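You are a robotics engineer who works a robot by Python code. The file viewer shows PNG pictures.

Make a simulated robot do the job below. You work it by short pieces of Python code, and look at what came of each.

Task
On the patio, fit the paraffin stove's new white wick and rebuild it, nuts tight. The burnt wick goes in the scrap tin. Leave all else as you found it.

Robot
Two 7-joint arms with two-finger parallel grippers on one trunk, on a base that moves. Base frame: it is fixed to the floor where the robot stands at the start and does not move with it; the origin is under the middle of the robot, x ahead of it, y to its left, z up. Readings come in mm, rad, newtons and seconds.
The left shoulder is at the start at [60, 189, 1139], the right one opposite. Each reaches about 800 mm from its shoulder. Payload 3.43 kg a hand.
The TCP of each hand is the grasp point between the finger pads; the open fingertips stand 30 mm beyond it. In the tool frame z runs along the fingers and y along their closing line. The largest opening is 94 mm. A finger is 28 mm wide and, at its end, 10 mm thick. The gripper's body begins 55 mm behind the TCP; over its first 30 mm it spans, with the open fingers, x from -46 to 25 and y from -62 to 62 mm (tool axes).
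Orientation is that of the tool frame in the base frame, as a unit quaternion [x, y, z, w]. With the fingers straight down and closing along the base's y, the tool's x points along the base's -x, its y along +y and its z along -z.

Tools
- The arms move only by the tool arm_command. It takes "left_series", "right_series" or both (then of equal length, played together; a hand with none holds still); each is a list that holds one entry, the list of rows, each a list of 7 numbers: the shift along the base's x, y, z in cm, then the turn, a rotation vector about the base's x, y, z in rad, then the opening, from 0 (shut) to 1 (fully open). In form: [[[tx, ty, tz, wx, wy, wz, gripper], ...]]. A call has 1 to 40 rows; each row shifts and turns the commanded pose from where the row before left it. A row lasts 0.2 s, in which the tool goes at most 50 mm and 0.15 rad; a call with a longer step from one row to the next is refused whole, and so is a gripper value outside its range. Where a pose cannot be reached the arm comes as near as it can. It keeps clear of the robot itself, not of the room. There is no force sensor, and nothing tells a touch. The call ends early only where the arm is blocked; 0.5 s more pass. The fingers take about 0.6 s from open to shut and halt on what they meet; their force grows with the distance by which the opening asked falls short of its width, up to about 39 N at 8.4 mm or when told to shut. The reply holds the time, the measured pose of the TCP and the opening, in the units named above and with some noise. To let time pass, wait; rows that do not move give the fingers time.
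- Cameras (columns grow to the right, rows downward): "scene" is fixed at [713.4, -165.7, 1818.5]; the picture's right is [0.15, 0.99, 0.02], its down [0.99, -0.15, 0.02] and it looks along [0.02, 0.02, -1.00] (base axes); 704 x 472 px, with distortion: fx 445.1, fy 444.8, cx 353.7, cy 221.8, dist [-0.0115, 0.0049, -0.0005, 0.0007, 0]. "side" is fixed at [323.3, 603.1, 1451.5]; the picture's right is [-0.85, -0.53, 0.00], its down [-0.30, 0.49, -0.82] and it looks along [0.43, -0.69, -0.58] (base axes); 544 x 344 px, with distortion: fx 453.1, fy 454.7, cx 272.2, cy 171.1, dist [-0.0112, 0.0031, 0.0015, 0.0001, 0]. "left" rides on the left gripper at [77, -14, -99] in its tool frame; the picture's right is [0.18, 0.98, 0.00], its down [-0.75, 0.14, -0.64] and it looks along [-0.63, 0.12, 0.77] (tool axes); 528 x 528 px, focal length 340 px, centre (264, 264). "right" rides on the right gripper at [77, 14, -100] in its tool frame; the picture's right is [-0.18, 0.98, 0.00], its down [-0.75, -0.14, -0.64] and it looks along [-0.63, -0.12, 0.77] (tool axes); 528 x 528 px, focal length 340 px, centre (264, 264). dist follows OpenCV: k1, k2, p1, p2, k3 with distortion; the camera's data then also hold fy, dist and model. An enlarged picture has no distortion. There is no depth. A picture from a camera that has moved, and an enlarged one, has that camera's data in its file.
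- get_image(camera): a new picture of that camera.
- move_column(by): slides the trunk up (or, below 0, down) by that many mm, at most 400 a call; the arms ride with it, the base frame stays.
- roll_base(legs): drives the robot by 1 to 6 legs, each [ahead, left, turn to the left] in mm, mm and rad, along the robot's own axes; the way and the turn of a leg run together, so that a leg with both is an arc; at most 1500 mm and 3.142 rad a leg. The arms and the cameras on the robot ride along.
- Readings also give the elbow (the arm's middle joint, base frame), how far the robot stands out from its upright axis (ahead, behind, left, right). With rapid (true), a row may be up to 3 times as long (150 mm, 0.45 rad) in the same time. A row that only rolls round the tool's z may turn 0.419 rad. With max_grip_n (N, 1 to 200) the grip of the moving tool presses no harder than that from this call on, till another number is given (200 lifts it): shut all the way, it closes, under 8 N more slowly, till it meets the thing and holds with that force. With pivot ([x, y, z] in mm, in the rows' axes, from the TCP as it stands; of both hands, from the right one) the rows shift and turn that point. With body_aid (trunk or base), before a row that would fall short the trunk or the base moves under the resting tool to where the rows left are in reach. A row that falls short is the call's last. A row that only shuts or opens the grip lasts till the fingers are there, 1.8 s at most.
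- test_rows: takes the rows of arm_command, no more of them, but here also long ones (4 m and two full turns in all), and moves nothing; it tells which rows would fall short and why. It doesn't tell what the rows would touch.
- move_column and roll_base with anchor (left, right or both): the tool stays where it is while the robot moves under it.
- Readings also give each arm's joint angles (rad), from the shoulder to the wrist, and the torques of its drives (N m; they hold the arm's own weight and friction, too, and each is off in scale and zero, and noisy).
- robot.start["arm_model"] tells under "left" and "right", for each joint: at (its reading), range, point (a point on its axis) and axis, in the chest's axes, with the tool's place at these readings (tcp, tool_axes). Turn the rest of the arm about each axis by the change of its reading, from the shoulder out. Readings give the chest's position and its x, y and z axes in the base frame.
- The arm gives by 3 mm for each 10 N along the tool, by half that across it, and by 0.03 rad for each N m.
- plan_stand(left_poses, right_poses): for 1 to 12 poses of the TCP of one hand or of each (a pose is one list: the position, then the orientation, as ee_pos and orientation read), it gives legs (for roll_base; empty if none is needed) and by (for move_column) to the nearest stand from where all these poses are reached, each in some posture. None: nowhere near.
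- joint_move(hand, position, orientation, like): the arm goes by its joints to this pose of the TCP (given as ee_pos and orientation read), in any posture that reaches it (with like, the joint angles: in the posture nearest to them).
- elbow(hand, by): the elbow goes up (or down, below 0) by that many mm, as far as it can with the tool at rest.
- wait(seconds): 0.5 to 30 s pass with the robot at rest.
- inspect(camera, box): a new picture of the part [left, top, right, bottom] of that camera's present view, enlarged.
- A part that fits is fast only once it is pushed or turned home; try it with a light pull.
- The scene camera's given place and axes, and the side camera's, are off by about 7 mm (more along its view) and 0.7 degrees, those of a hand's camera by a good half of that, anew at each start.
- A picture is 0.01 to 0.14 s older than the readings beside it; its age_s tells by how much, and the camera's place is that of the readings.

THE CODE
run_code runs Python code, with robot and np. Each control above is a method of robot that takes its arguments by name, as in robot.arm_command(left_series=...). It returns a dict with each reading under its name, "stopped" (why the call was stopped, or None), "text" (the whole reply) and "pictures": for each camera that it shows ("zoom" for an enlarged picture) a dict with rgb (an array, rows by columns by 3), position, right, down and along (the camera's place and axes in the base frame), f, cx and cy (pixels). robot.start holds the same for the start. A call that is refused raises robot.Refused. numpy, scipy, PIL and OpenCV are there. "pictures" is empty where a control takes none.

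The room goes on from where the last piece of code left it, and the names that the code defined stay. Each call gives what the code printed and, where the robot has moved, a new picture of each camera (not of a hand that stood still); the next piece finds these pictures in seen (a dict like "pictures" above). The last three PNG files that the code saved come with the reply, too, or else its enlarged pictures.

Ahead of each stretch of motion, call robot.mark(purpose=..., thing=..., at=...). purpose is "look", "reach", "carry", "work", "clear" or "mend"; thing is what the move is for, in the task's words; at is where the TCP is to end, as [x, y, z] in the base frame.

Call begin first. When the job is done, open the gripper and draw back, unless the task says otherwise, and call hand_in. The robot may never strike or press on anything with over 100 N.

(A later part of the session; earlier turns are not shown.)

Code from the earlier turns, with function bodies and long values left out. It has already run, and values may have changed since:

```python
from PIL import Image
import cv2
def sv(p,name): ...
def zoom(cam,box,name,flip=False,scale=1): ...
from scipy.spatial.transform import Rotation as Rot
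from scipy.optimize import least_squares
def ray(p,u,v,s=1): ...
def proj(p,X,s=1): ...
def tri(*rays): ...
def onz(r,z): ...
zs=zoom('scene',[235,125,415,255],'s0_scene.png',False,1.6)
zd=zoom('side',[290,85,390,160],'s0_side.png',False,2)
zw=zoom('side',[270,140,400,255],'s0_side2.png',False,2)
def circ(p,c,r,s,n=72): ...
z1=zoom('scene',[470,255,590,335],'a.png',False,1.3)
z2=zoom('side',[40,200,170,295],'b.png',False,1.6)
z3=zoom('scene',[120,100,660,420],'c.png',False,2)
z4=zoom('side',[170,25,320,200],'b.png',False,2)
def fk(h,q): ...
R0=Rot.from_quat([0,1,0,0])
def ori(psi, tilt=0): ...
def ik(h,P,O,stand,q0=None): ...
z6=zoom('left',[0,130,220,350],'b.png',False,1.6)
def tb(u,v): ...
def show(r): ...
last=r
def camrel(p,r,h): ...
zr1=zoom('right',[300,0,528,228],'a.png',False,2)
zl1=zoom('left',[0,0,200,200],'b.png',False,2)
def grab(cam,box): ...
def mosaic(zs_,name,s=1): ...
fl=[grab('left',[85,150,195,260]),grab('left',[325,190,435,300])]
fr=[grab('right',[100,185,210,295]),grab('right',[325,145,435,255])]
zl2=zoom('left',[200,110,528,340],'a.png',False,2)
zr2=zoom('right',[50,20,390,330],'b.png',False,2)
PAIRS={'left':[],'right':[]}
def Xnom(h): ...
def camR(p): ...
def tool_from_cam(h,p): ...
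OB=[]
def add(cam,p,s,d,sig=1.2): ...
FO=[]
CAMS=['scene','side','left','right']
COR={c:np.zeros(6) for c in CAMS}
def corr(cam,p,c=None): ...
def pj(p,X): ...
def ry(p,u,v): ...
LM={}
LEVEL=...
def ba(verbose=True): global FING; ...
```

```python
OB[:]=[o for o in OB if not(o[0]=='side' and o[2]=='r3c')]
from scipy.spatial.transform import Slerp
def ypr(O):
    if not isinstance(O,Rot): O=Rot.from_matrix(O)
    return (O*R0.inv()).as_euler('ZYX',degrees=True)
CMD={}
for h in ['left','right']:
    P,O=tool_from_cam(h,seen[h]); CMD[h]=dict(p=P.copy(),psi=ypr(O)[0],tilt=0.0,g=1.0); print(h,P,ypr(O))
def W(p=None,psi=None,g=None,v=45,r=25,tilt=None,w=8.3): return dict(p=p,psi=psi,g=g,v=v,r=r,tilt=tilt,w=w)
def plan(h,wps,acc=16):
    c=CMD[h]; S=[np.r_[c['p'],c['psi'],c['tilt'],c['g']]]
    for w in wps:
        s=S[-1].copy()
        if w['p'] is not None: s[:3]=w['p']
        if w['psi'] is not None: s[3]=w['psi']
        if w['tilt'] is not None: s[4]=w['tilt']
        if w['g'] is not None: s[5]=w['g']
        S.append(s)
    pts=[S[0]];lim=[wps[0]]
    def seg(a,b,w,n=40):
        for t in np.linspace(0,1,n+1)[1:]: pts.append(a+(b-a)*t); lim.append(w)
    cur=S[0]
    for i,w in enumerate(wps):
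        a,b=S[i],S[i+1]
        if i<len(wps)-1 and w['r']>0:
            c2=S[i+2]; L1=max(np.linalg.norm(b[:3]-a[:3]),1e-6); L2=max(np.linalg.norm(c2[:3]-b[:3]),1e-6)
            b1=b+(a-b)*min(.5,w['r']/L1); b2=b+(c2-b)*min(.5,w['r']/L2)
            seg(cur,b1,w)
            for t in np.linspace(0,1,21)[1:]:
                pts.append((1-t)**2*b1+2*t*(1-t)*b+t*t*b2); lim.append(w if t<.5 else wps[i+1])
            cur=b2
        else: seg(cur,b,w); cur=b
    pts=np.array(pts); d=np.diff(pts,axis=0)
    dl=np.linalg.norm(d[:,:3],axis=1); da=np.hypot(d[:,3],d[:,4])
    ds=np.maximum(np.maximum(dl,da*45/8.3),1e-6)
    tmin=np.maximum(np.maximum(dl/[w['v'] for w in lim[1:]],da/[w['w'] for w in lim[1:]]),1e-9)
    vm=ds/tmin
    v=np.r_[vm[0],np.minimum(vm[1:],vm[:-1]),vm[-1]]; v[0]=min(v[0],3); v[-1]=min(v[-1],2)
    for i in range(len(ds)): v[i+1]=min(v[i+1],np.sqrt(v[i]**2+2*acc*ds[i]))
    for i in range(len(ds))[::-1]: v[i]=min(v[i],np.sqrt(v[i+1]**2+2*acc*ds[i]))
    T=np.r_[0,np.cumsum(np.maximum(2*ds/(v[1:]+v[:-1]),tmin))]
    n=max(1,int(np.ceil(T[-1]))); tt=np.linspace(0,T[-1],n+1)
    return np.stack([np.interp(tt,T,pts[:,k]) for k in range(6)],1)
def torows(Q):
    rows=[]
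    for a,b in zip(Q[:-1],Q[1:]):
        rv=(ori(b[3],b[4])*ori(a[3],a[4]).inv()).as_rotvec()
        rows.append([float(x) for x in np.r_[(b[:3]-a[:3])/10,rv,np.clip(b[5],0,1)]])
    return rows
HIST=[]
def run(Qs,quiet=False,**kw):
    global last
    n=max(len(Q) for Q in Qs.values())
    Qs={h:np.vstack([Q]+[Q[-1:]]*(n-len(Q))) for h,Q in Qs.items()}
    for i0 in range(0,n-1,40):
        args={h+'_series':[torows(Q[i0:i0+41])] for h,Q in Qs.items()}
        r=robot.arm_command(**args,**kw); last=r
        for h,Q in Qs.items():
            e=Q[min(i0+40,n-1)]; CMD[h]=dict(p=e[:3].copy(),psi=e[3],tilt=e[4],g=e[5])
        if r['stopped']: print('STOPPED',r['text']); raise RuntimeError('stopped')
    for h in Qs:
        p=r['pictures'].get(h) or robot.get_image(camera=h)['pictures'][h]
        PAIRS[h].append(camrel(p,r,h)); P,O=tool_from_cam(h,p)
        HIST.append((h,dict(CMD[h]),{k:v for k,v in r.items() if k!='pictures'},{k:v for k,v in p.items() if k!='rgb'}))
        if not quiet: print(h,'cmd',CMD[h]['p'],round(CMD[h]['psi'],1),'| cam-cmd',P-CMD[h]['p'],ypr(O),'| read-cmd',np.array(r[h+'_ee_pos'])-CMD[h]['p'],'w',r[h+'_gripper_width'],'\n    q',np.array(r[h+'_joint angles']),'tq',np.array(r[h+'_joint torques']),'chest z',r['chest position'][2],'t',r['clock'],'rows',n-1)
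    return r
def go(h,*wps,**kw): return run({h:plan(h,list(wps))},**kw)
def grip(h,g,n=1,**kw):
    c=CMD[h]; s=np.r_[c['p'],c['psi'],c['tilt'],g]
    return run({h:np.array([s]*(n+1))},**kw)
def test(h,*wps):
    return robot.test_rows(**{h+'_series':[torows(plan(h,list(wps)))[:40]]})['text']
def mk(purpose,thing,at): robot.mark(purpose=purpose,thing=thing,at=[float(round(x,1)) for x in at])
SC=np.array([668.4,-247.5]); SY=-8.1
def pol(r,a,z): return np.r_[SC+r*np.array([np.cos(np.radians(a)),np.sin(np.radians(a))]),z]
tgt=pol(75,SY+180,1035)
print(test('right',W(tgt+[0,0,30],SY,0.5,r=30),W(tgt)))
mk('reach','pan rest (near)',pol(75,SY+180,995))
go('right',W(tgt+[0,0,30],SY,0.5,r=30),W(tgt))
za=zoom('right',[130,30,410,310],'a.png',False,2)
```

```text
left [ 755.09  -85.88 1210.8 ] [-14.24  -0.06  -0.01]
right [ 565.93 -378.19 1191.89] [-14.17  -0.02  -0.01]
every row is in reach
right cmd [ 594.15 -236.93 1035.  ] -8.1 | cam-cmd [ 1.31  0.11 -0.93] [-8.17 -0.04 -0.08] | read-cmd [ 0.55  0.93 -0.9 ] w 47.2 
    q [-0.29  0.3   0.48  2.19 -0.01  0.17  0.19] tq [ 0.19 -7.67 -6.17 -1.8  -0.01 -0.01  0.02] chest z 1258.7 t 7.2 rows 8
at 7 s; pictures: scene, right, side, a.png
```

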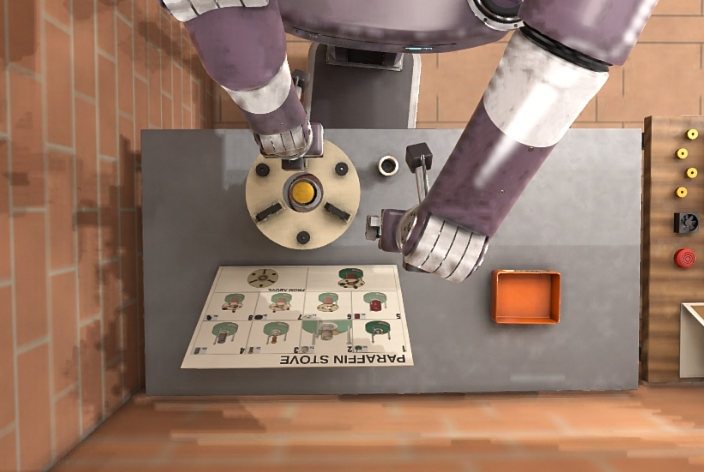

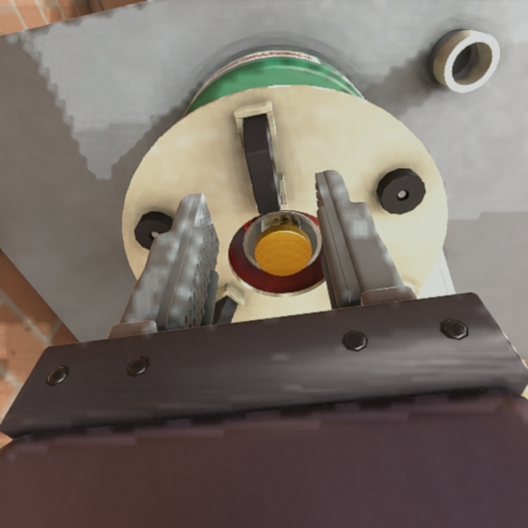

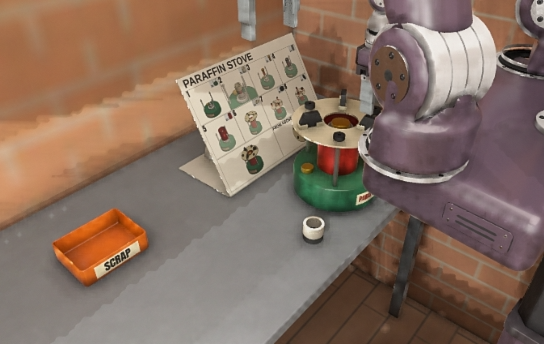

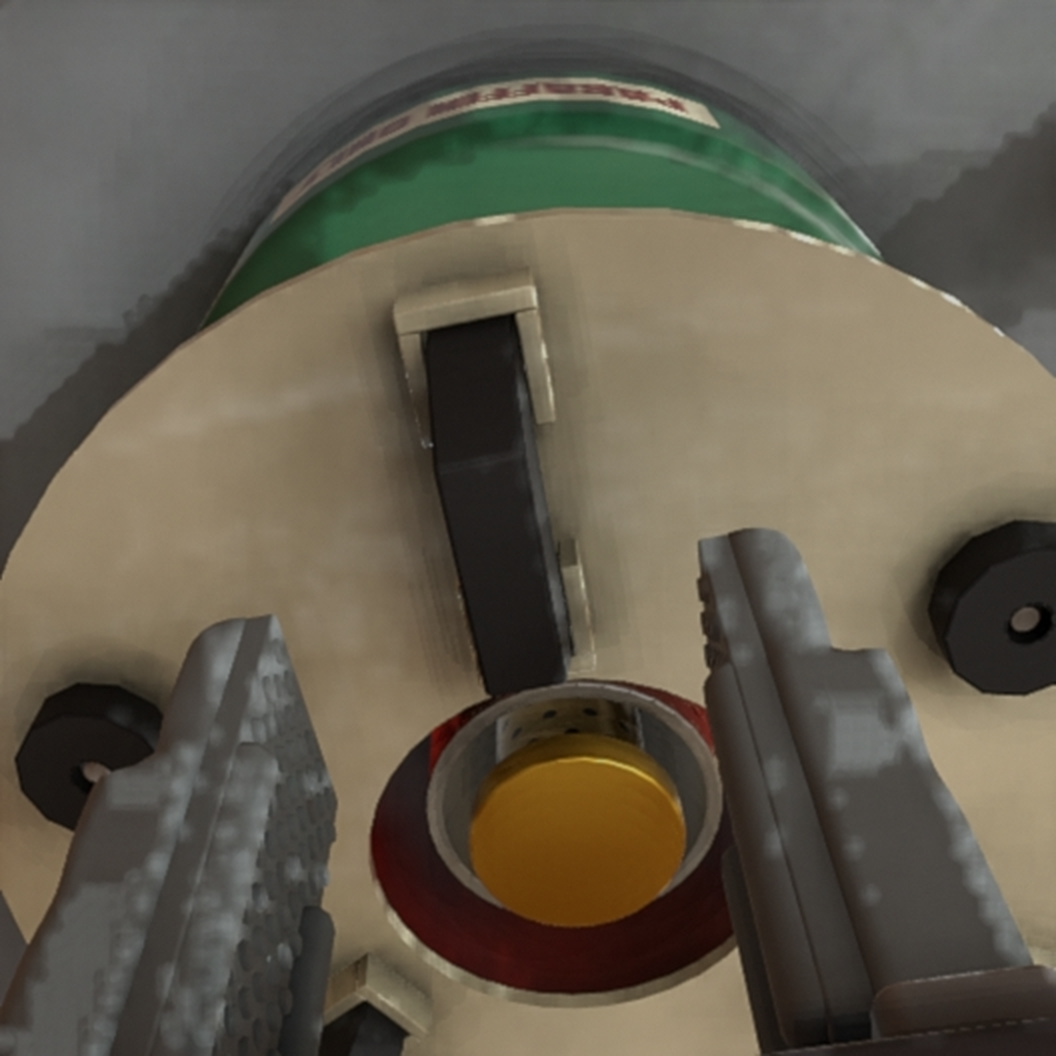

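```python
zb=zoom('right',[360,10,528,230],'b.png',False,2)
add('right',za,2,{'cap':(578,841),'hB':(1029,622),'r1a':(438,469),'r1b':(527,455),'r1c':(567,681),'r1d':(487,696),'lPt':(719,129)},2)
add('right',zr1,2,{'r1a':(612,153),'r1b':(681,133),'r1c':(675,350),'r1d':(611,374)},2)
LEVEL.append(['r1a','r1b','r1c','r1d'])
ba()
print([np.linalg.norm(LM[a]-LM[b]) for a,b in [('hA','hB'),('hB','hC'),('hA','hC'),('r1a','r1b'),('r1b','r1c')]])
print(np.mean([LM['r1'+k] for k in 'abcd'],0))
for h in ['right']:
    print([a for a,b in PAIRS[h]])
```

```text
cost 34.22917115733564 fing [13.87 47.86 30.03]
scene [-12.11  -4.5    6.94  -4.52  -0.2   -2.23] [3.51 2.33 1.77 2.09 3.19 2.26]
side [-1.04 -4.5   3.54  2.58  1.23  1.15] [2.91 3.32 1.97 3.41 2.99 2.69]
left [ 6.63  0.29  2.65  0.97 -1.38  3.61] [2.01 1.77 1.44 0.33 0.57 1.61]
right [ 1.35 -0.36  3.33  1.88  2.53 -3.9 ] [1.64 1.47 1.02 0.29 0.55 1.66]
cap [ 668.57 -247.12  943.19] [0.99 0.45 1.73]
hA [ 614.39 -316.14  961.76] [0.95 0.52 1.65]
hB [ 635.93 -165.75  961.64] [0.95 0.42 1.64]
hC [ 755.63 -259.77  961.81] [1.   0.62 1.67]
lPb [ 586.27 -182.36  780.56] [1.19 0.76 1.78]
lPt [ 586.37 -182.38  810.69] [1.   0.52 1.73]
lYb [ 571.15 -287.22  780.56] [1.08 0.68 1.78]
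lYt [ 571.53 -286.97  810.78] [1.07 0.64 1.74]
r1a [ 576.34 -239.13  981.12] [0.89 0.38 1.65]
r1b [ 578.33 -228.17  981.05] [0.89 0.39 1.66]
r1c [ 611.05 -232.95  981.1 ] [0.94 0.39 1.66]
r1d [ 609.83 -244.19  981.18] [0.94 0.41 1.66]
r3a [ 709.54 -203.9   981.25] [0.95 0.48 1.66]
r3c [ 721.55 -171.5   981.37] [0.97 0.47 1.67]
scA [915.94 176.33 767.02] [1.64 1.2  2.21]
scB [916.19 174.13 796.39] [1.61 1.21 2.17]
scC [932.84 274.6  796.49] [1.71 1.39 2.17]
scD [932.92 274.27 767.  ] [1.75 1.4  2.21]
shBL [865.   -70.45 763.75] [1.59 1.01 2.77]
shBR [ 802.56 -487.58  763.76] [1.75 1.42 2.78]
shTL [1012.44  -92.94 1025.18] [1.79 0.77 2.02]
shTR [ 950.99 -507.98 1025.16] [1.71 1.61 2.03]
tFL [1265.39  470.94  754.48] [4.07 3.9  4.81]
tNL [633.98 566.16 754.49] [2.36 3.76 4.83]
tNR [ 452.89 -619.31  754.49] [1.35 2.44 4.82]
wick [631.26 -57.71 802.3 ] [1.2  0.98 2.03]
  big 24 scene scB [3.07 0.52]
finger res [-0.05  0.21  0.34  0.28 -0.22 -0.57 -0.12  0.34 -0.33  0.83  0.27  1.28 -0.3  -0.34  0.26 -2.58]
[np.float64(151.91875386436203), np.float64(152.21098697307733), np.float64(152.0727712090969), np.float64(11.139729569101695), np.float64(33.06617503200498)]
[ 593.89 -236.11  981.11]
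[array([ 79.2,  13.8, -99.8]), array([ 78.73,  12.86, -98.3 ]), array([ 77.43,  12.24, -99.19])]
at 7 s; pictures: b.png
```

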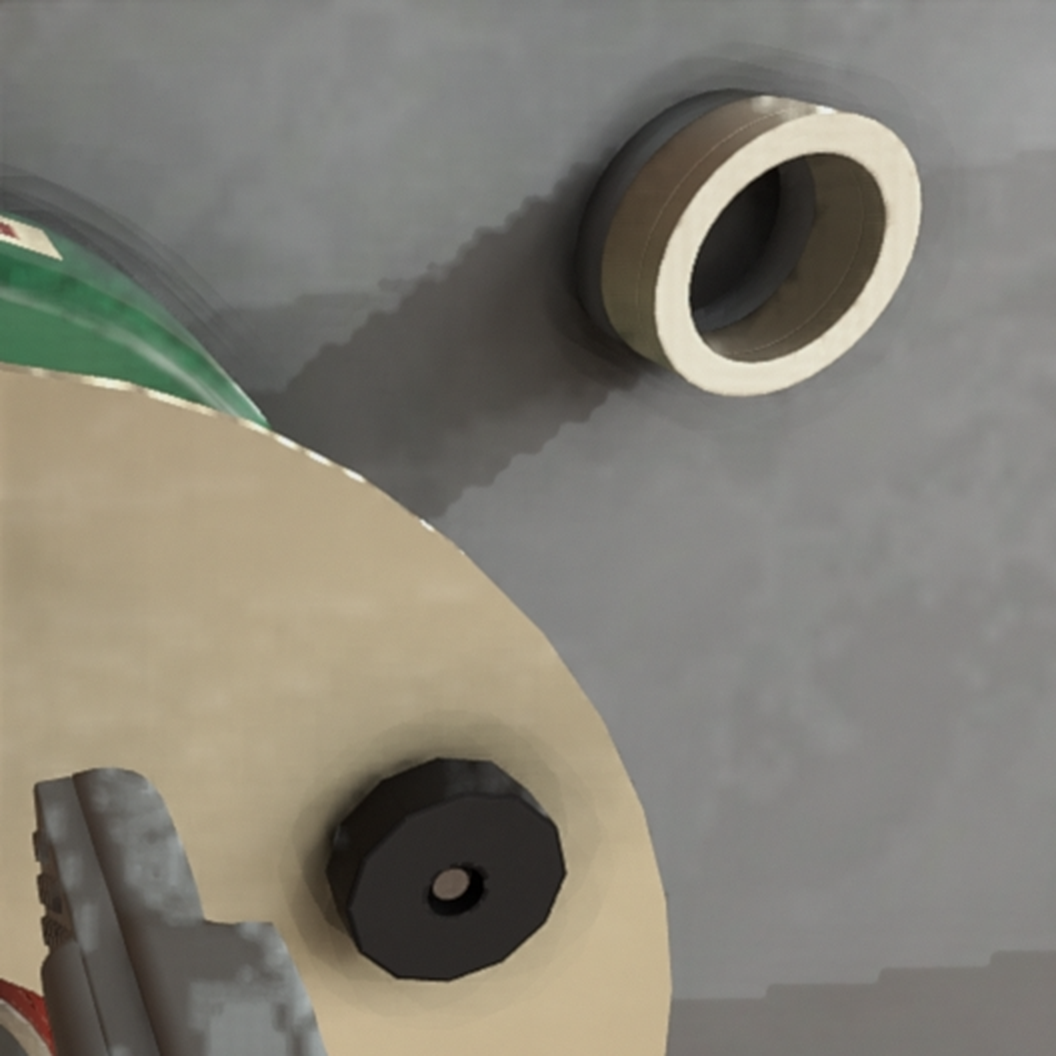

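```python
add('right',zb,2,{'wick':(788,254),'hB':(456,889)},1.5); ba(False)
from scipy.ndimage import map_coordinates, gaussian_filter
def ring(c,r,a0=0,a1=360,n=120):
    t=np.radians(np.linspace(a0,a1,n)); return np.array(c,float)+np.stack([r*np.cos(t),r*np.sin(t),0*t],1)
def overlay(cam,z,curves,name,s=2,gamma=1.0,crop=None):
    p=corr(cam,z); im=z['rgb'].astype(float)/255
    im=(im**gamma*255).astype(np.uint8)
    im=cv2.resize(im,None,fx=s,fy=s,interpolation=cv2.INTER_CUBIC)
    cols=[(0,255,255),(255,0,255),(0,255,0),(255,255,0),(255,60,60),(60,120,255)]
    for i,c in enumerate(curves):
        uv=pj(p,np.atleast_2d(c))*s-0.5
        for u in uv:
            if np.all(np.abs(u)<5000): cv2.circle(im,tuple(int(x) for x in np.round(u*16)),16 if len(uv)>4 else 40,cols[i%6],-1,cv2.LINE_AA,4)
    if crop: im=im[crop[1]:crop[3],crop[0]:crop[2]]
    if name: Image.fromarray(im).save(name)
    return im
def edges(cam,z,c,r,a0=0,a1=360,n=90,win=5,thr=3):
    p=corr(cam,z); X=ring(c,r,a0,a1,n); uv=pj(p,X); t=np.gradient(uv,axis=0); t/=np.linalg.norm(t,axis=1)[:,None]; nn=np.stack([t[:,1],-t[:,0]],1)
    im=gaussian_filter(z['rgb'].astype(float),(0.7,0.7,0)); ss=np.arange(-win,win+.01,.25); out=[]
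    for u,k in zip(uv,nn):
        q=u+ss[:,None]*k-0.5
        if q.min()<1 or q[:,0].max()>im.shape[1]-2 or q[:,1].max()>im.shape[0]-2: continue
        pr=np.stack([map_coordinates(im[...,j],[q[:,1],q[:,0]],order=1) for j in range(3)],1)
        g=np.linalg.norm(np.gradient(pr,axis=0),axis=1)*4; g=gaussian_filter(g,1.5); i=g.argmax()
        if g[i]>thr and 0<i<len(ss)-1: out.append(u+ss[i]*k)
    return np.array(out)
def fitc(views,c,r,free='xyzr',wins=(8,3),thr=3):
    x=np.r_[c,r].astype(float); idx=['xyzr'.index(k) for k in free]
    for win in wins:
        R=[]
        for v in views:
            cam,z=v[:2]; arc=v[2] if len(v)>2 else (0,360)
            p=corr(cam,z)
            for u in edges(cam,z,x[:3],x[3],*arc,win=win,thr=thr): o,d=ry(p,*u); R.append(np.r_[o,d])
        R=np.array(R)
        def f(y):
            xx=x.copy(); xx[idx]=y
            P=R[:,:3]+R[:,3:]*((xx[2]-R[:,2])/R[:,5])[:,None]
            return np.linalg.norm(P[:,:2]-xx[:2],axis=1)-xx[3]
        s=least_squares(f,x[idx],loss='cauchy',f_scale=0.2); x[idx]=s.x
    print('circle',x,'n',len(R),'med',np.median(np.abs(s.fun)).round(2))
    return x
SC=np.mean([LM[k] for k in['hA','hB','hC']],0)[:2]; SY=-8.2; print(SC)
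pl=fitc([('right',za),('right',zb),('right',zr1),('left',zl1),('scene',zs)],[*SC,946],111.5)
ph=fitc([('right',za),('right',zr1),('left',zl1),('scene',zs)],[*SC,946],39.5)
wt=fitc([('right',zb),('scene',zs),('side',zw)],LM['wick'],22.8)
wi=fitc([('right',zb),('scene',zs),('side',zw)],LM['wick'],16.5)
overlay('right',zb,[ring(wt[:3],wt[3]),ring([*wt[:2],761],wt[3]),ring([*wt[:2],756],wt[3]),ring(pl[:3],pl[3],n=400)],'a.png',2,0.6)
overlay('side',zw,[ring(wt[:3],wt[3]),ring([*wt[:2],761],wt[3]),ring([*SC,761],105),ring([*SC,830],105),ring([*SC,835],49)],'b.png',2,0.8)
```

```text
[ 668.48 -247.18]
circle [ 668.47 -247.34  948.32  111.88] n 214 med 0.13
circle [ 668.56 -247.27  948.25   39.67] n 277 med 0.17
circle [630.68 -57.49 799.43  22.49] n 256 med 0.22
circle [630.61 -57.44 799.34  16.68] n 251 med 0.16
at 7 s; pictures: a.png, b.png
```

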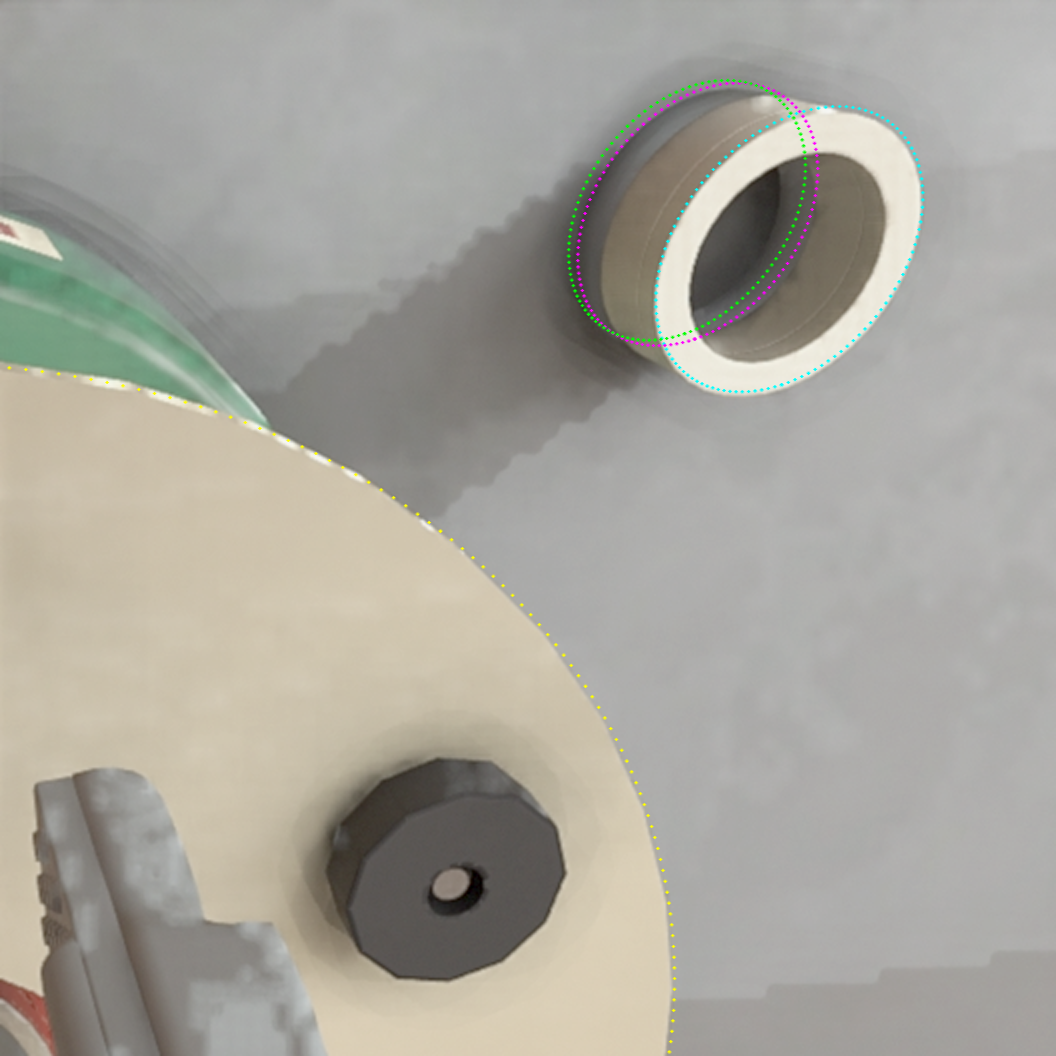

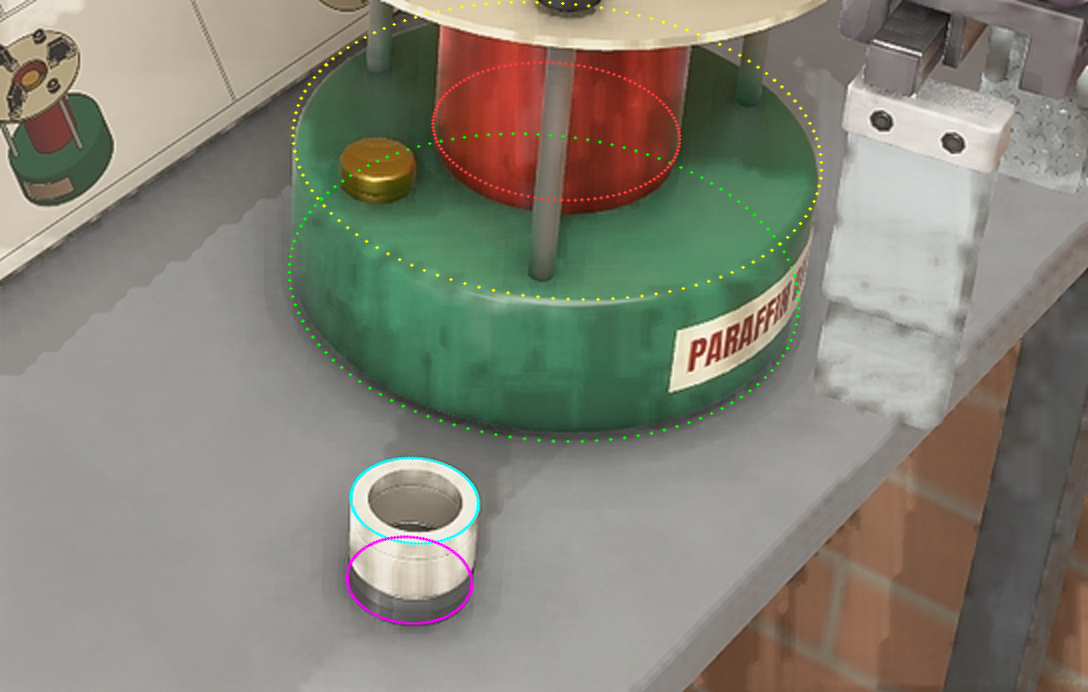

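```python
OB[:]=[o for o in OB if not(o[0]=='side' and o[2]=='wick')]
add('side',zw,2,{'wick':(415,501)},1.5); ba(False); print(LM['wick'],LM['tNR'],LM['shBL'])
def act(h): return tool_from_cam(h,[x for x in HIST if x[0]==h][-1][3])[0]
def off(h): return act(h)-CMD[h]['p']
R1=np.mean([LM['r1'+k] for k in 'abcd'],0); print(R1,off('right'))
G={}
G['r1']=np.r_[R1[:2],995]-off('right')
go('right',W(G['r1'],SY,0.4,v=20))
grip('right',0)
zg=zoom('right',[160,80,370,290],'a.png',False,1.5)
mk('carry','pan rest (near)',G['r1']+[0,0,6])
go('right',W(G['r1']+[0,0,6],v=4))
zg2=zoom('right',[160,80,370,290],'b.png',False,1.5)
```

```text
[630.52 -57.22 799.24] [ 452.75 -619.28  754.39] [864.78 -70.29 763.65]
[ 593.82 -236.09  981.22] [ 1.31  0.11 -0.93]
right cmd [ 592.51 -236.2   995.93] -8.2 | cam-cmd [ 0.75 -0.86 -2.24] [-8.11 -0.02 -0.07] | read-cmd [ 0.69 -0.2  -1.53] w 40.0 
    q [-0.29  0.41  0.55  2.12 -0.02  0.06  0.2 ] tq [ 0.   -9.12 -6.35 -0.51 -0.02 -0.03  0.04] chest z 1258.7 t 8.3 rows 3
right cmd [ 592.51 -236.2   995.93] -8.2 | cam-cmd [ 1.75 -0.11 -0.67] [-8.19  0.05 -0.08] | read-cmd [ 1.29 -1.   -1.13] w 11.0 
    q [-0.29  0.41  0.55  2.12 -0.01  0.06  0.2 ] tq [ 0.01 -8.83 -6.23 -0.97  0.08  0.01 -0.05] chest z 1258.7 t 9.0 rows 1
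right cmd [ 592.51 -236.2  1001.93] -8.2 | cam-cmd [-0.1  -0.09 -1.17] [-8.17  0.   -0.11] | read-cmd [-0.71 -0.8  -2.03] w 11.0 
    q [-0.29  0.39  0.55  2.13 -0.01  0.07  0.19] tq [ 0.04 -8.6  -6.61 -1.24 -0.05  0.14  0.03] chest z 1258.7 t 9.7 rows 2
at 10 s; pictures: scene, right, side, a.png, b.png
```

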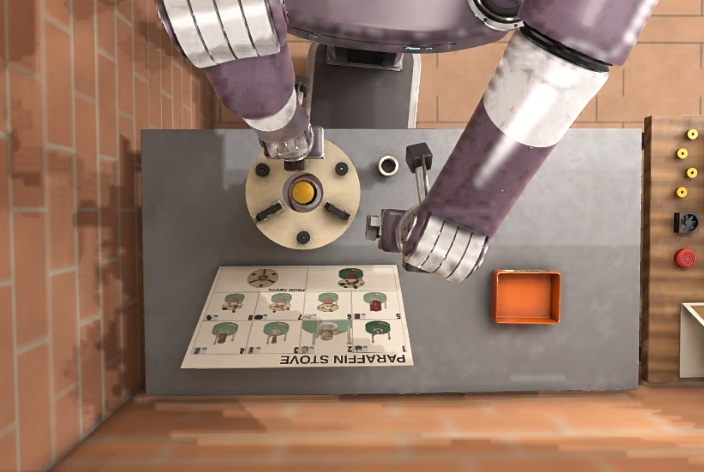

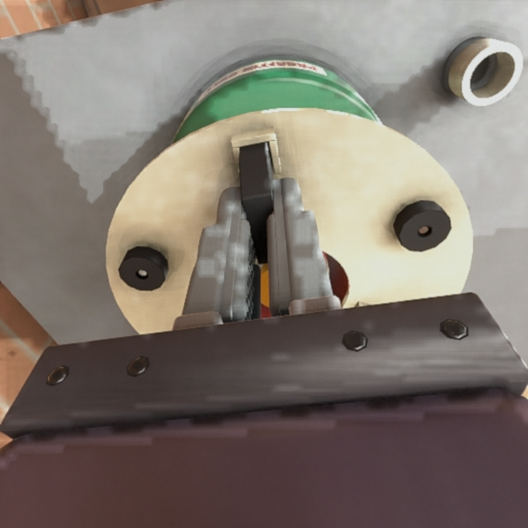

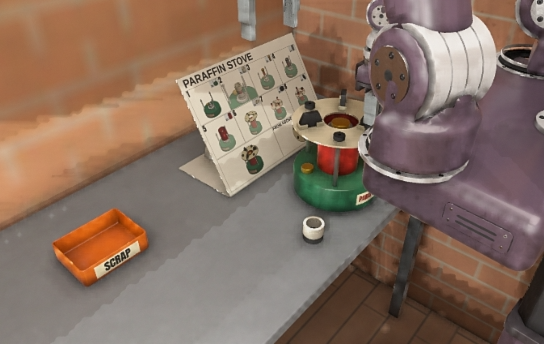

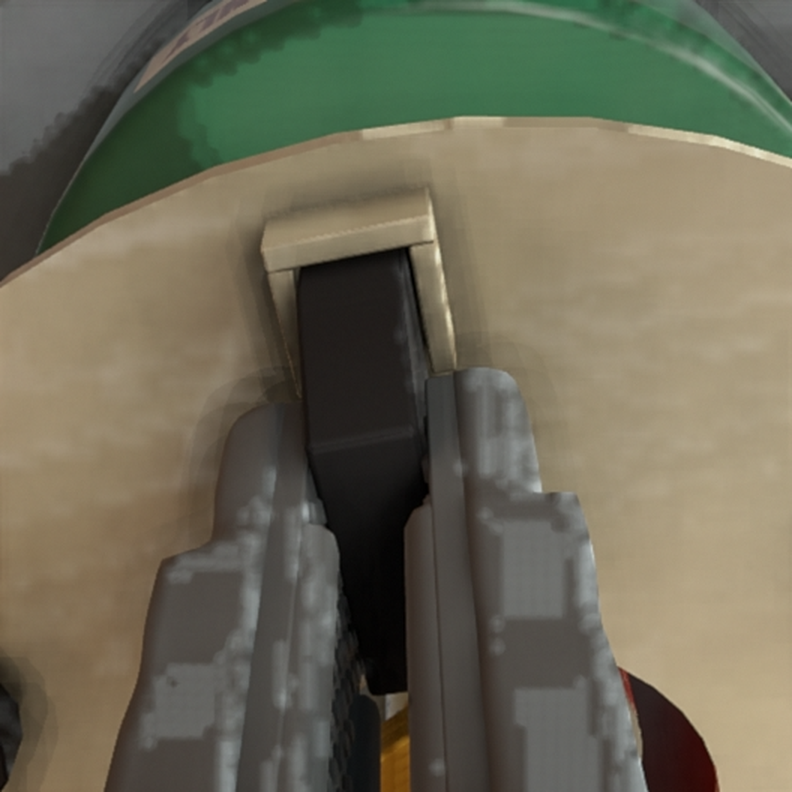

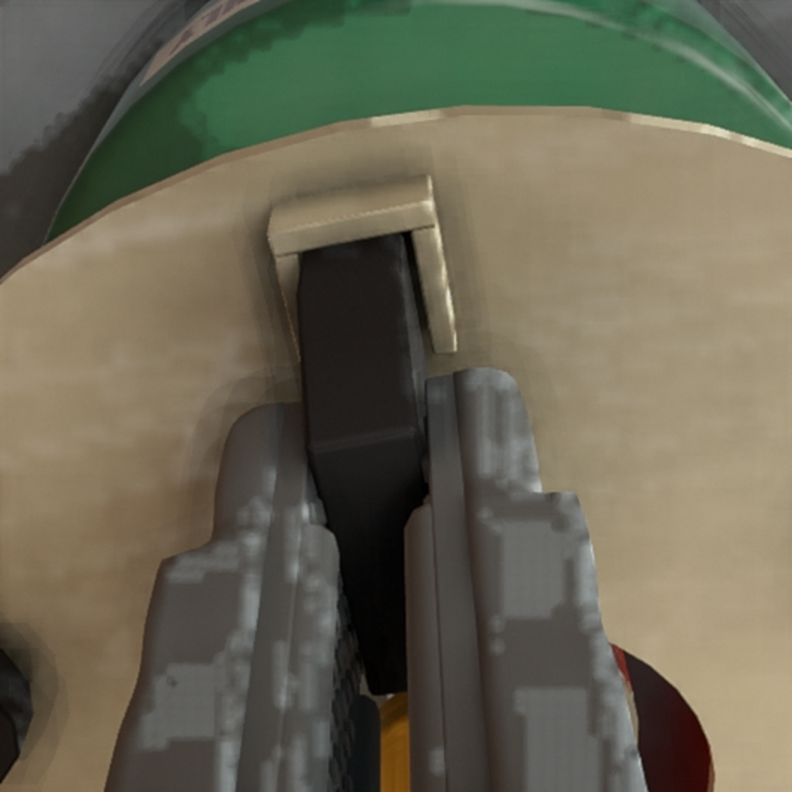

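```python
T0=np.array([452.8,-619.3]); ev=np.array([634.0-452.8,566.2+619.3]); ev/=np.linalg.norm(ev); eu=np.array([ev[1],-ev[0]])
def tb(u,v,z): return np.r_[T0+eu*u+ev*v,z]
print('stove uv',(SC-T0)@eu,(SC-T0)@ev)
PK={}
PK['r1']=tb(70,185,G['r1'][2]-186)
up=lambda p,dz: np.array(p,float)+[0,0,dz]
def atz(p,z): return np.r_[p[0],p[1],z]
wps=[W(up(G['r1'],45),v=30,r=25),W(atz(PK['r1'],1041),r=60),W(up(PK['r1'],15),r=0),W(PK['r1'],v=8)]
print(test('right',*wps))
mk('carry','pan rest (near)',PK['r1'])
go('right',*wps)
zp=zoom('right',[160,80,370,290],'a.png',False,1.5)
zq=zoom('scene',[180,110,290,190],'b.png',False,1.5)
```

```text
stove uv 156.97768692313076 400.4308003402521
every row is in reach
right cmd [ 549.95 -447.    809.93] -8.2 | cam-cmd [ 0.1  -0.01  0.21] [-8.13  0.19 -0.24] | read-cmd [-0.25  0.1  -0.53] w 11.0 
    q [ 0.48  1.04  0.64  1.56  0.04 -0.1  -0.63] tq [ -0.12 -10.41  -5.12   0.1   -0.02   0.08   0.09] chest z 1258.9 t 13.1 rows 15
at 13 s; pictures: scene, right, side, a.png, b.png
```

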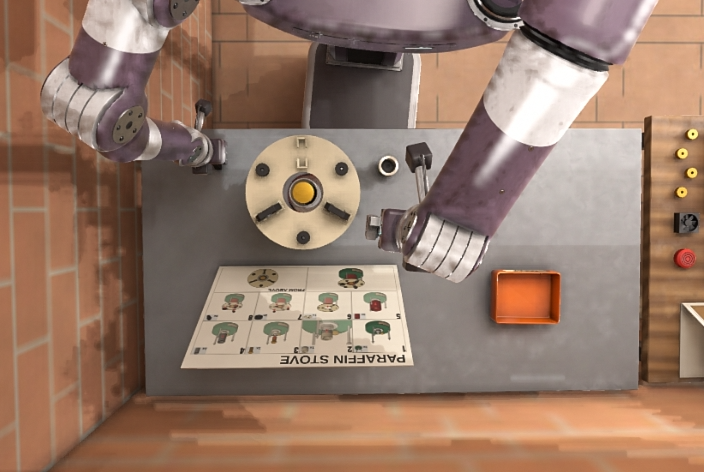

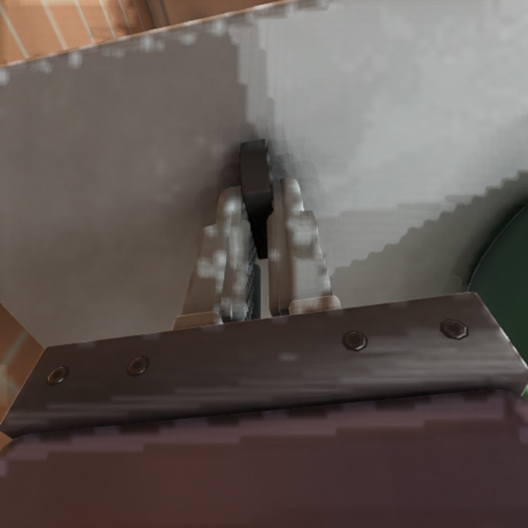

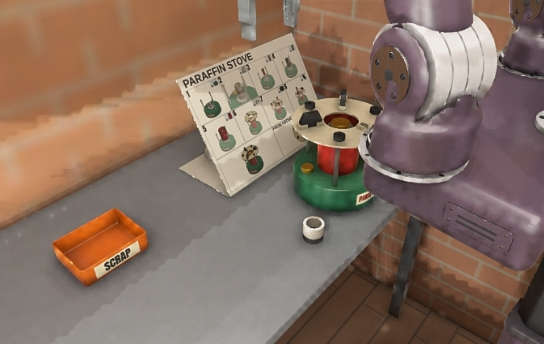

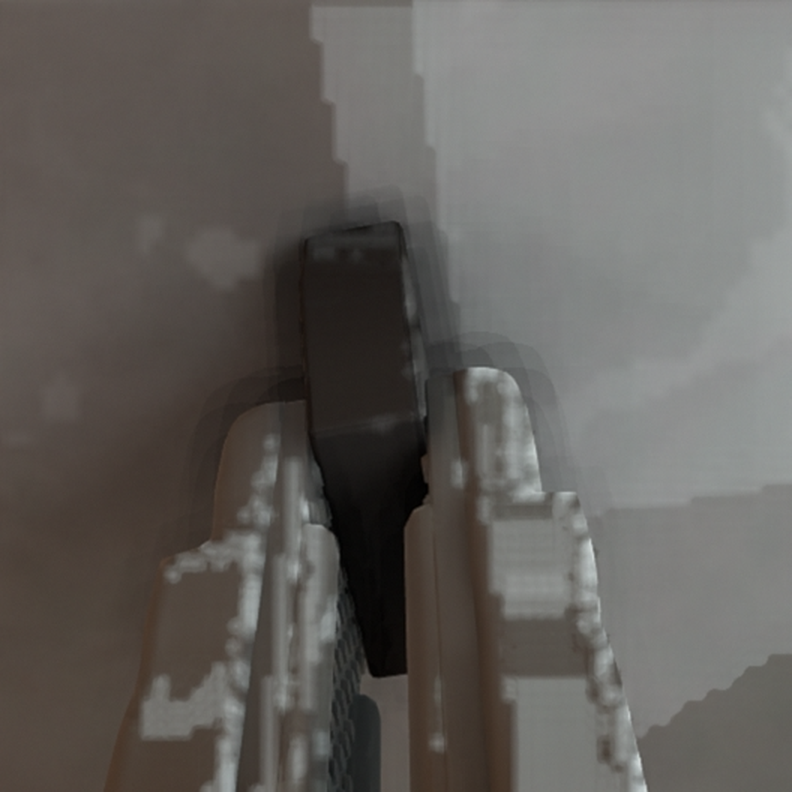

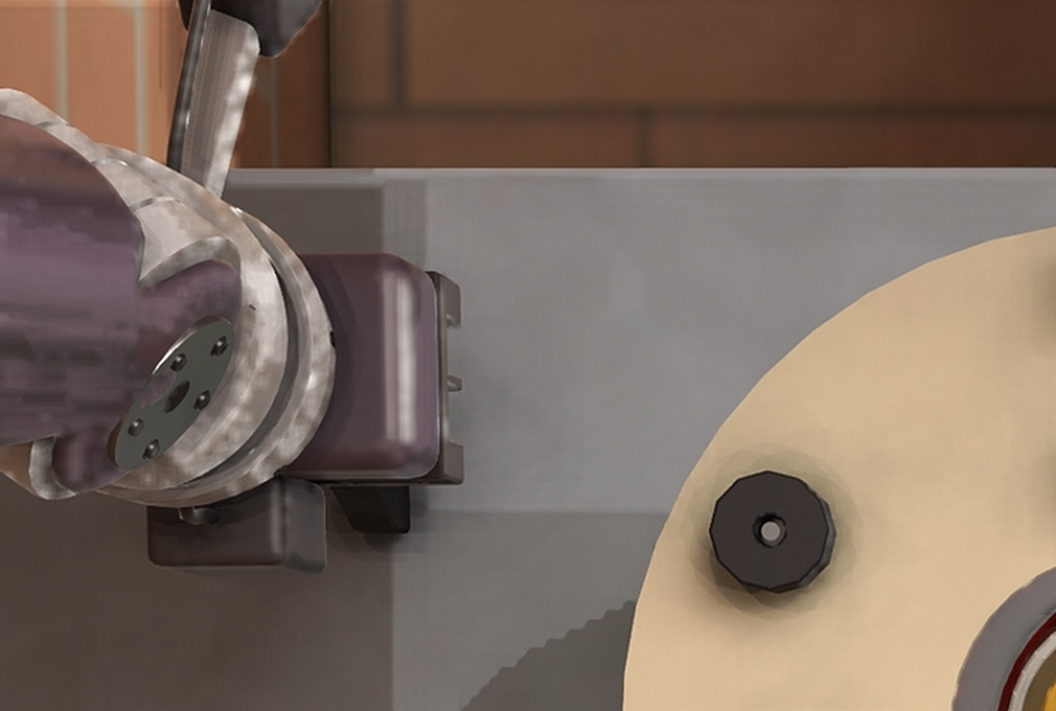

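```python
mk('clear','pan rest (near)',PK['r1'])
grip('right',0.4)
zp2=zoom('right',[160,80,370,290],'a.png',False,1.5)
mosaic([zg,zg2,zp,zp2],'b.png',0.9)
im=np.array(Image.open('b.png')).astype(float)/255; Image.fromarray((im**0.55*255).astype(np.uint8)).save('b.png')
```

```text
right cmd [ 549.95 -447.    809.93] -8.2 | cam-cmd [ 1.57 -0.22 -2.47] [-8.17  0.24 -0.07] | read-cmd [ 0.95 -0.5  -3.83] w 37.2 
    q [ 0.49  1.05  0.64  1.55  0.04 -0.1  -0.63] tq [  0.23 -12.    -5.44   0.12  -0.11   0.01   0.03] chest z 1259.8 t 13.7 rows 1
at 14 s; pictures: scene, right, side, a.png, b.png
```

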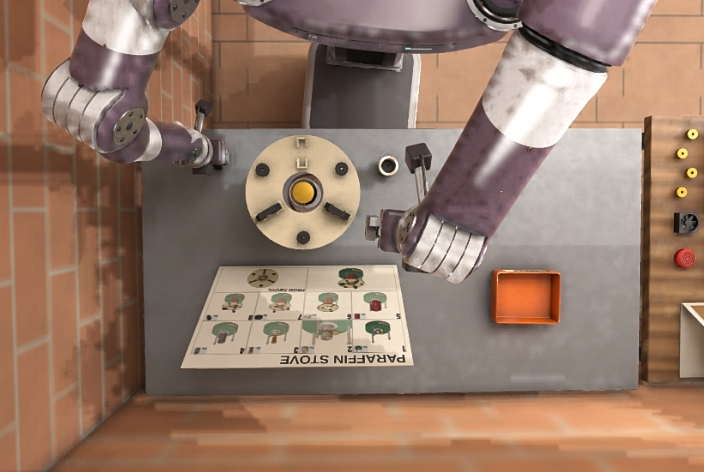

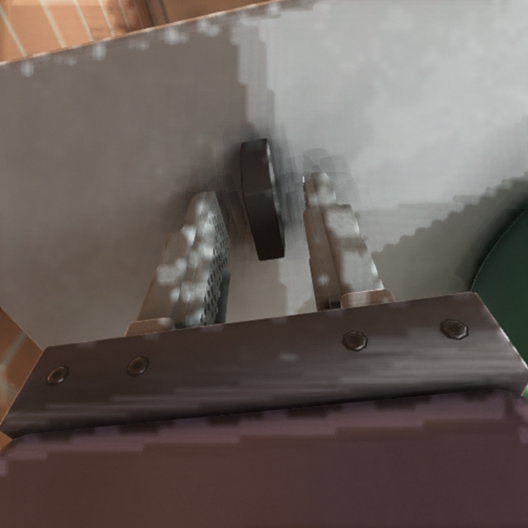

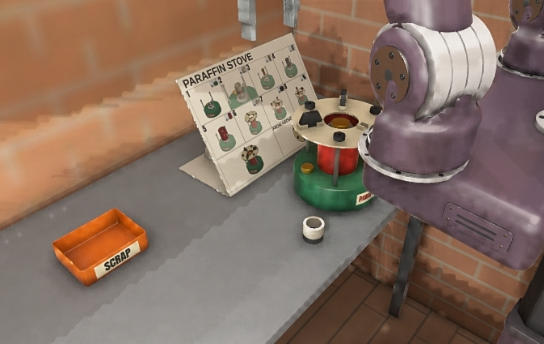

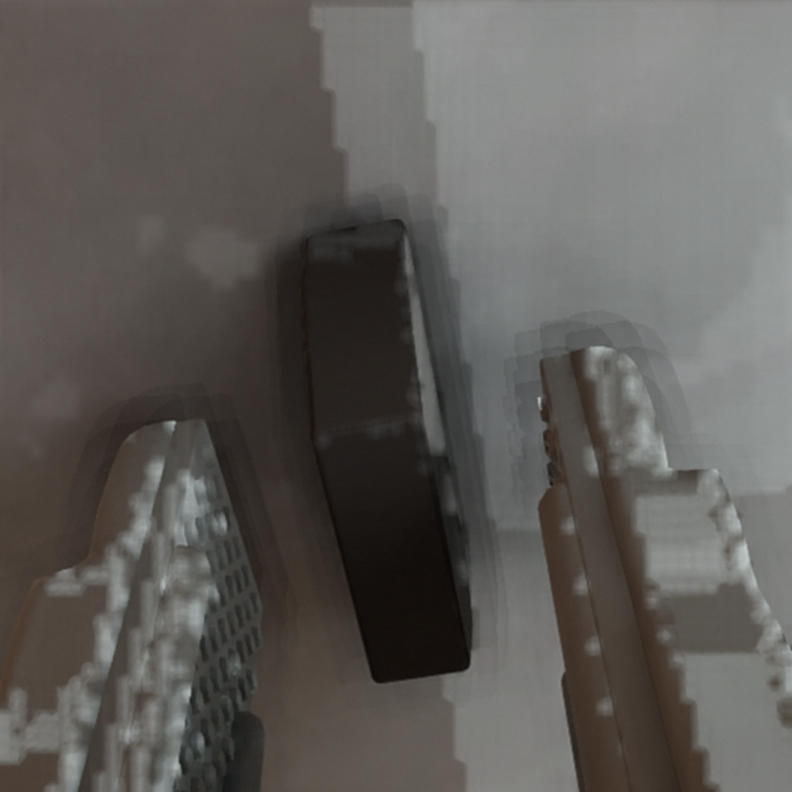

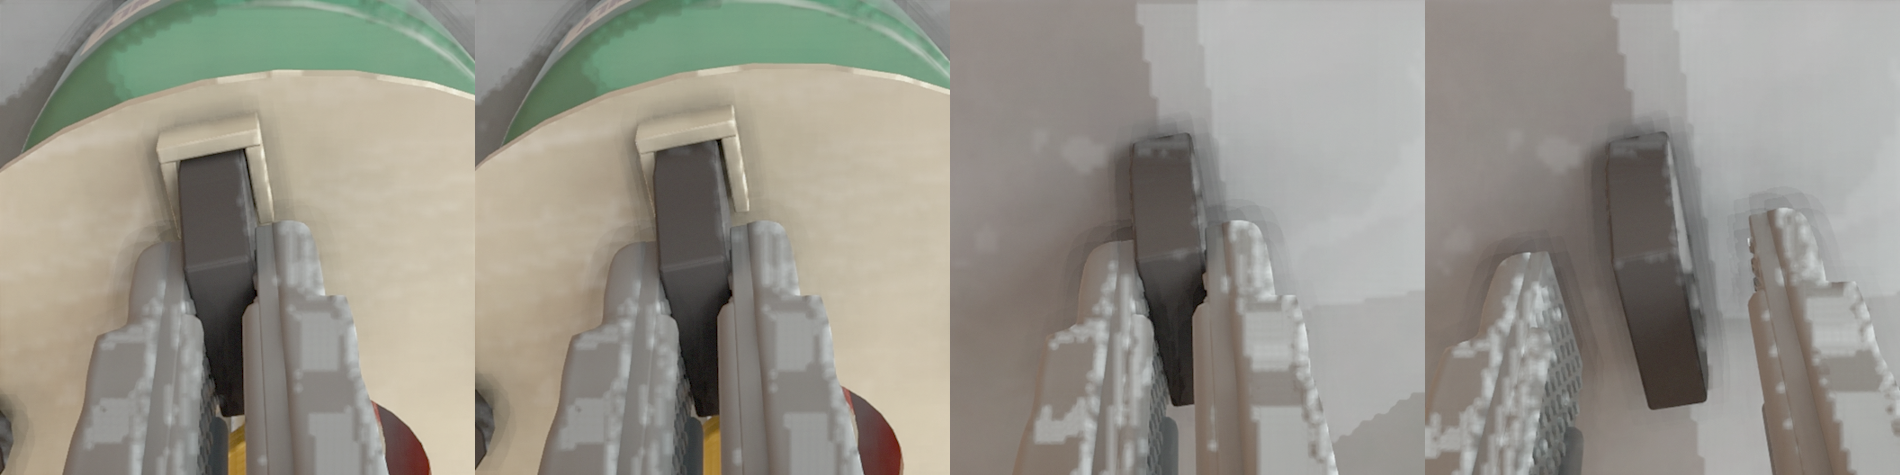

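```python
def crops(zl,box,name,s=3,gamma=0.5):
    ims=[cv2.resize(((z['rgb'][box[1]:box[3],box[0]:box[2]]/255.)**gamma*255).astype(np.uint8),None,fx=s,fy=s,interpolation=cv2.INTER_CUBIC) for z in zl]
    Image.fromarray(np.hstack(ims)).save(name)
crops([zg,zg2,zp,zp2],(180,120,330,480),'a.png',3,0.45)
for x in HIST: print(x[3].get('age_s'),x[2]['right_joint angles'],x[2]['right_gripper_width'])
```

```text
0.068 [-0.286, 0.298, 0.483, 2.185, -0.009, 0.173, 0.19] 47.2
0.083 [-0.286, 0.41, 0.553, 2.124, -0.016, 0.056, 0.199] 40.0
0.065 [-0.286, 0.412, 0.552, 2.122, -0.014, 0.059, 0.195] 11.0
0.064 [-0.286, 0.391, 0.545, 2.135, -0.01, 0.073, 0.192] 11.0
0.092 [0.485, 1.042, 0.641, 1.56, 0.044, -0.101, -0.632] 11.0
0.091 [0.487, 1.049, 0.639, 1.555, 0.037, -0.098, -0.627] 37.2
at 14 s; pictures: a.png
```

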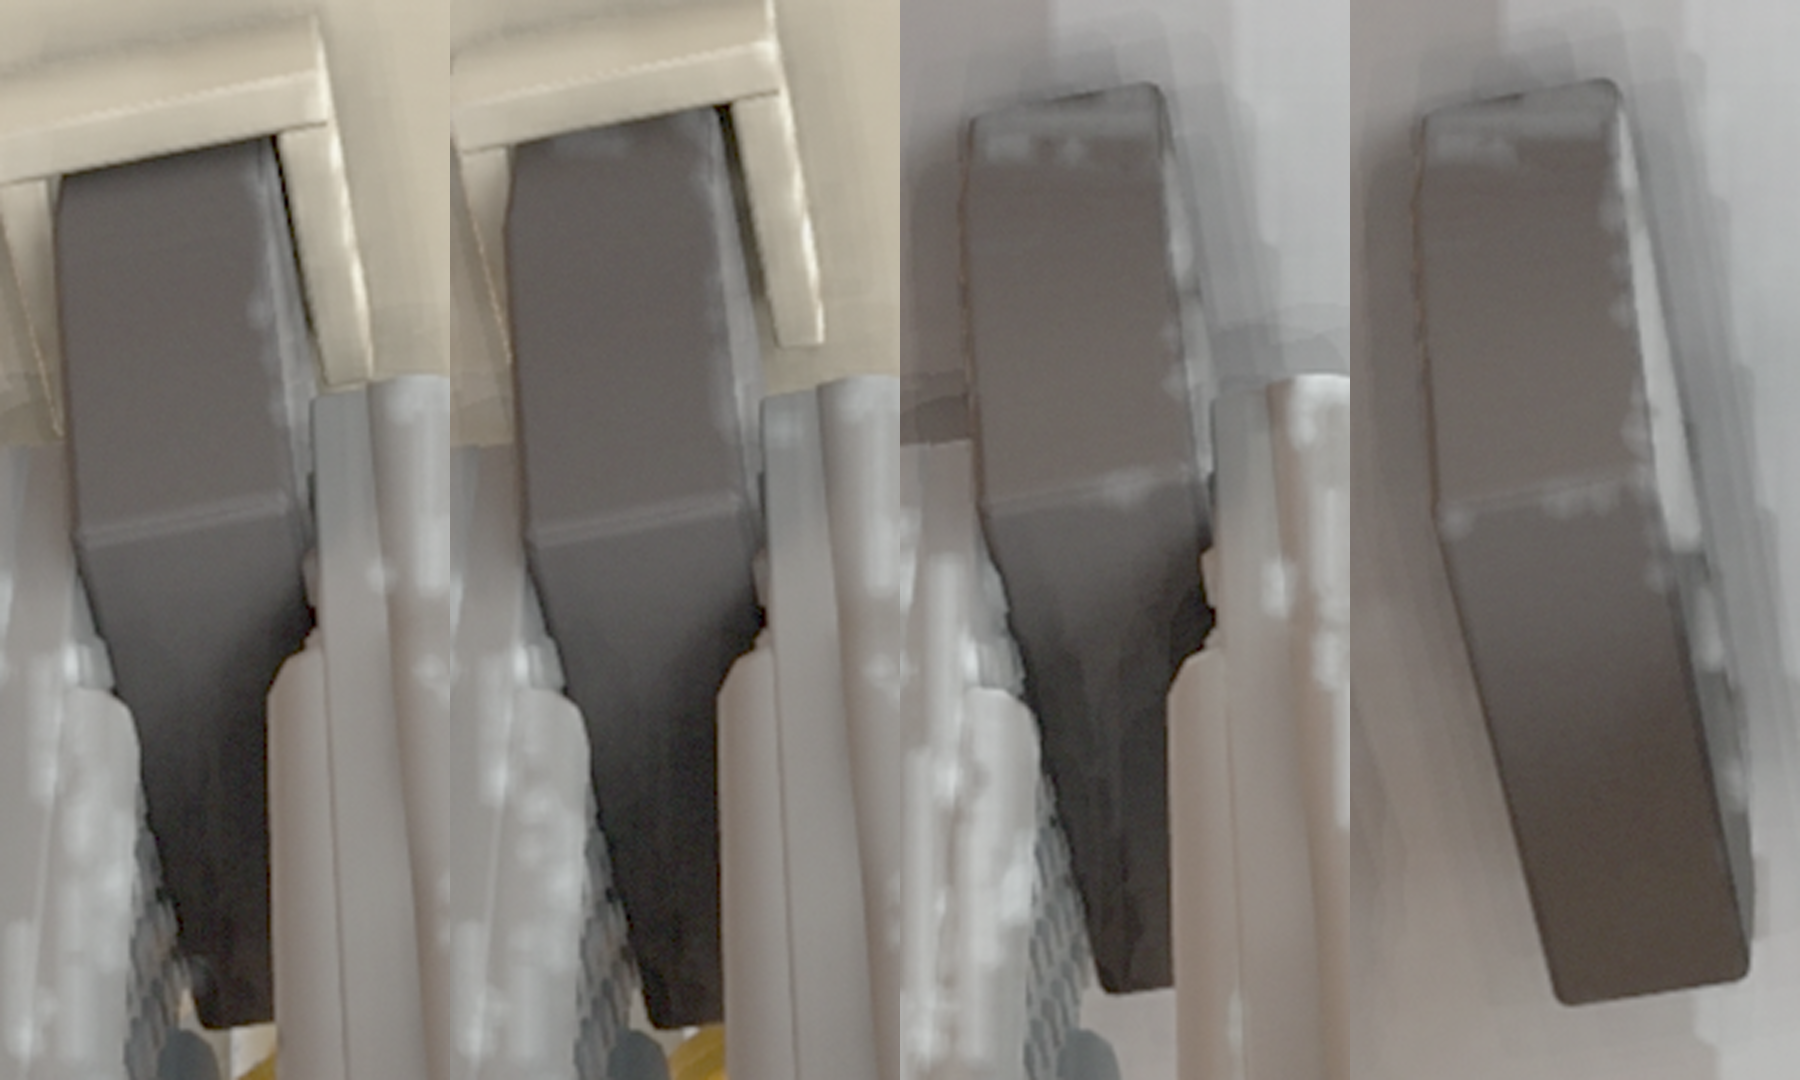

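```python
def cmp_scene(name='a.png',ref=None):
    z=grab('scene',[235,125,415,255]); ref=zs if ref is None else ref
    a=cv2.cvtColor(ref['rgb'],cv2.COLOR_RGB2GRAY); b=cv2.cvtColor(z['rgb'],cv2.COLOR_RGB2GRAY)
    im=np.dstack([a,b,b]); Image.fromarray(cv2.resize(im,None,fx=2,fy=2,interpolation=cv2.INTER_CUBIC)).save(name)
    return z
zs2=cmp_scene()
zd2=zoom('side',[290,85,390,160],'b.png',False,2)
```

```text
at 14 s; pictures: a.png, b.png
```

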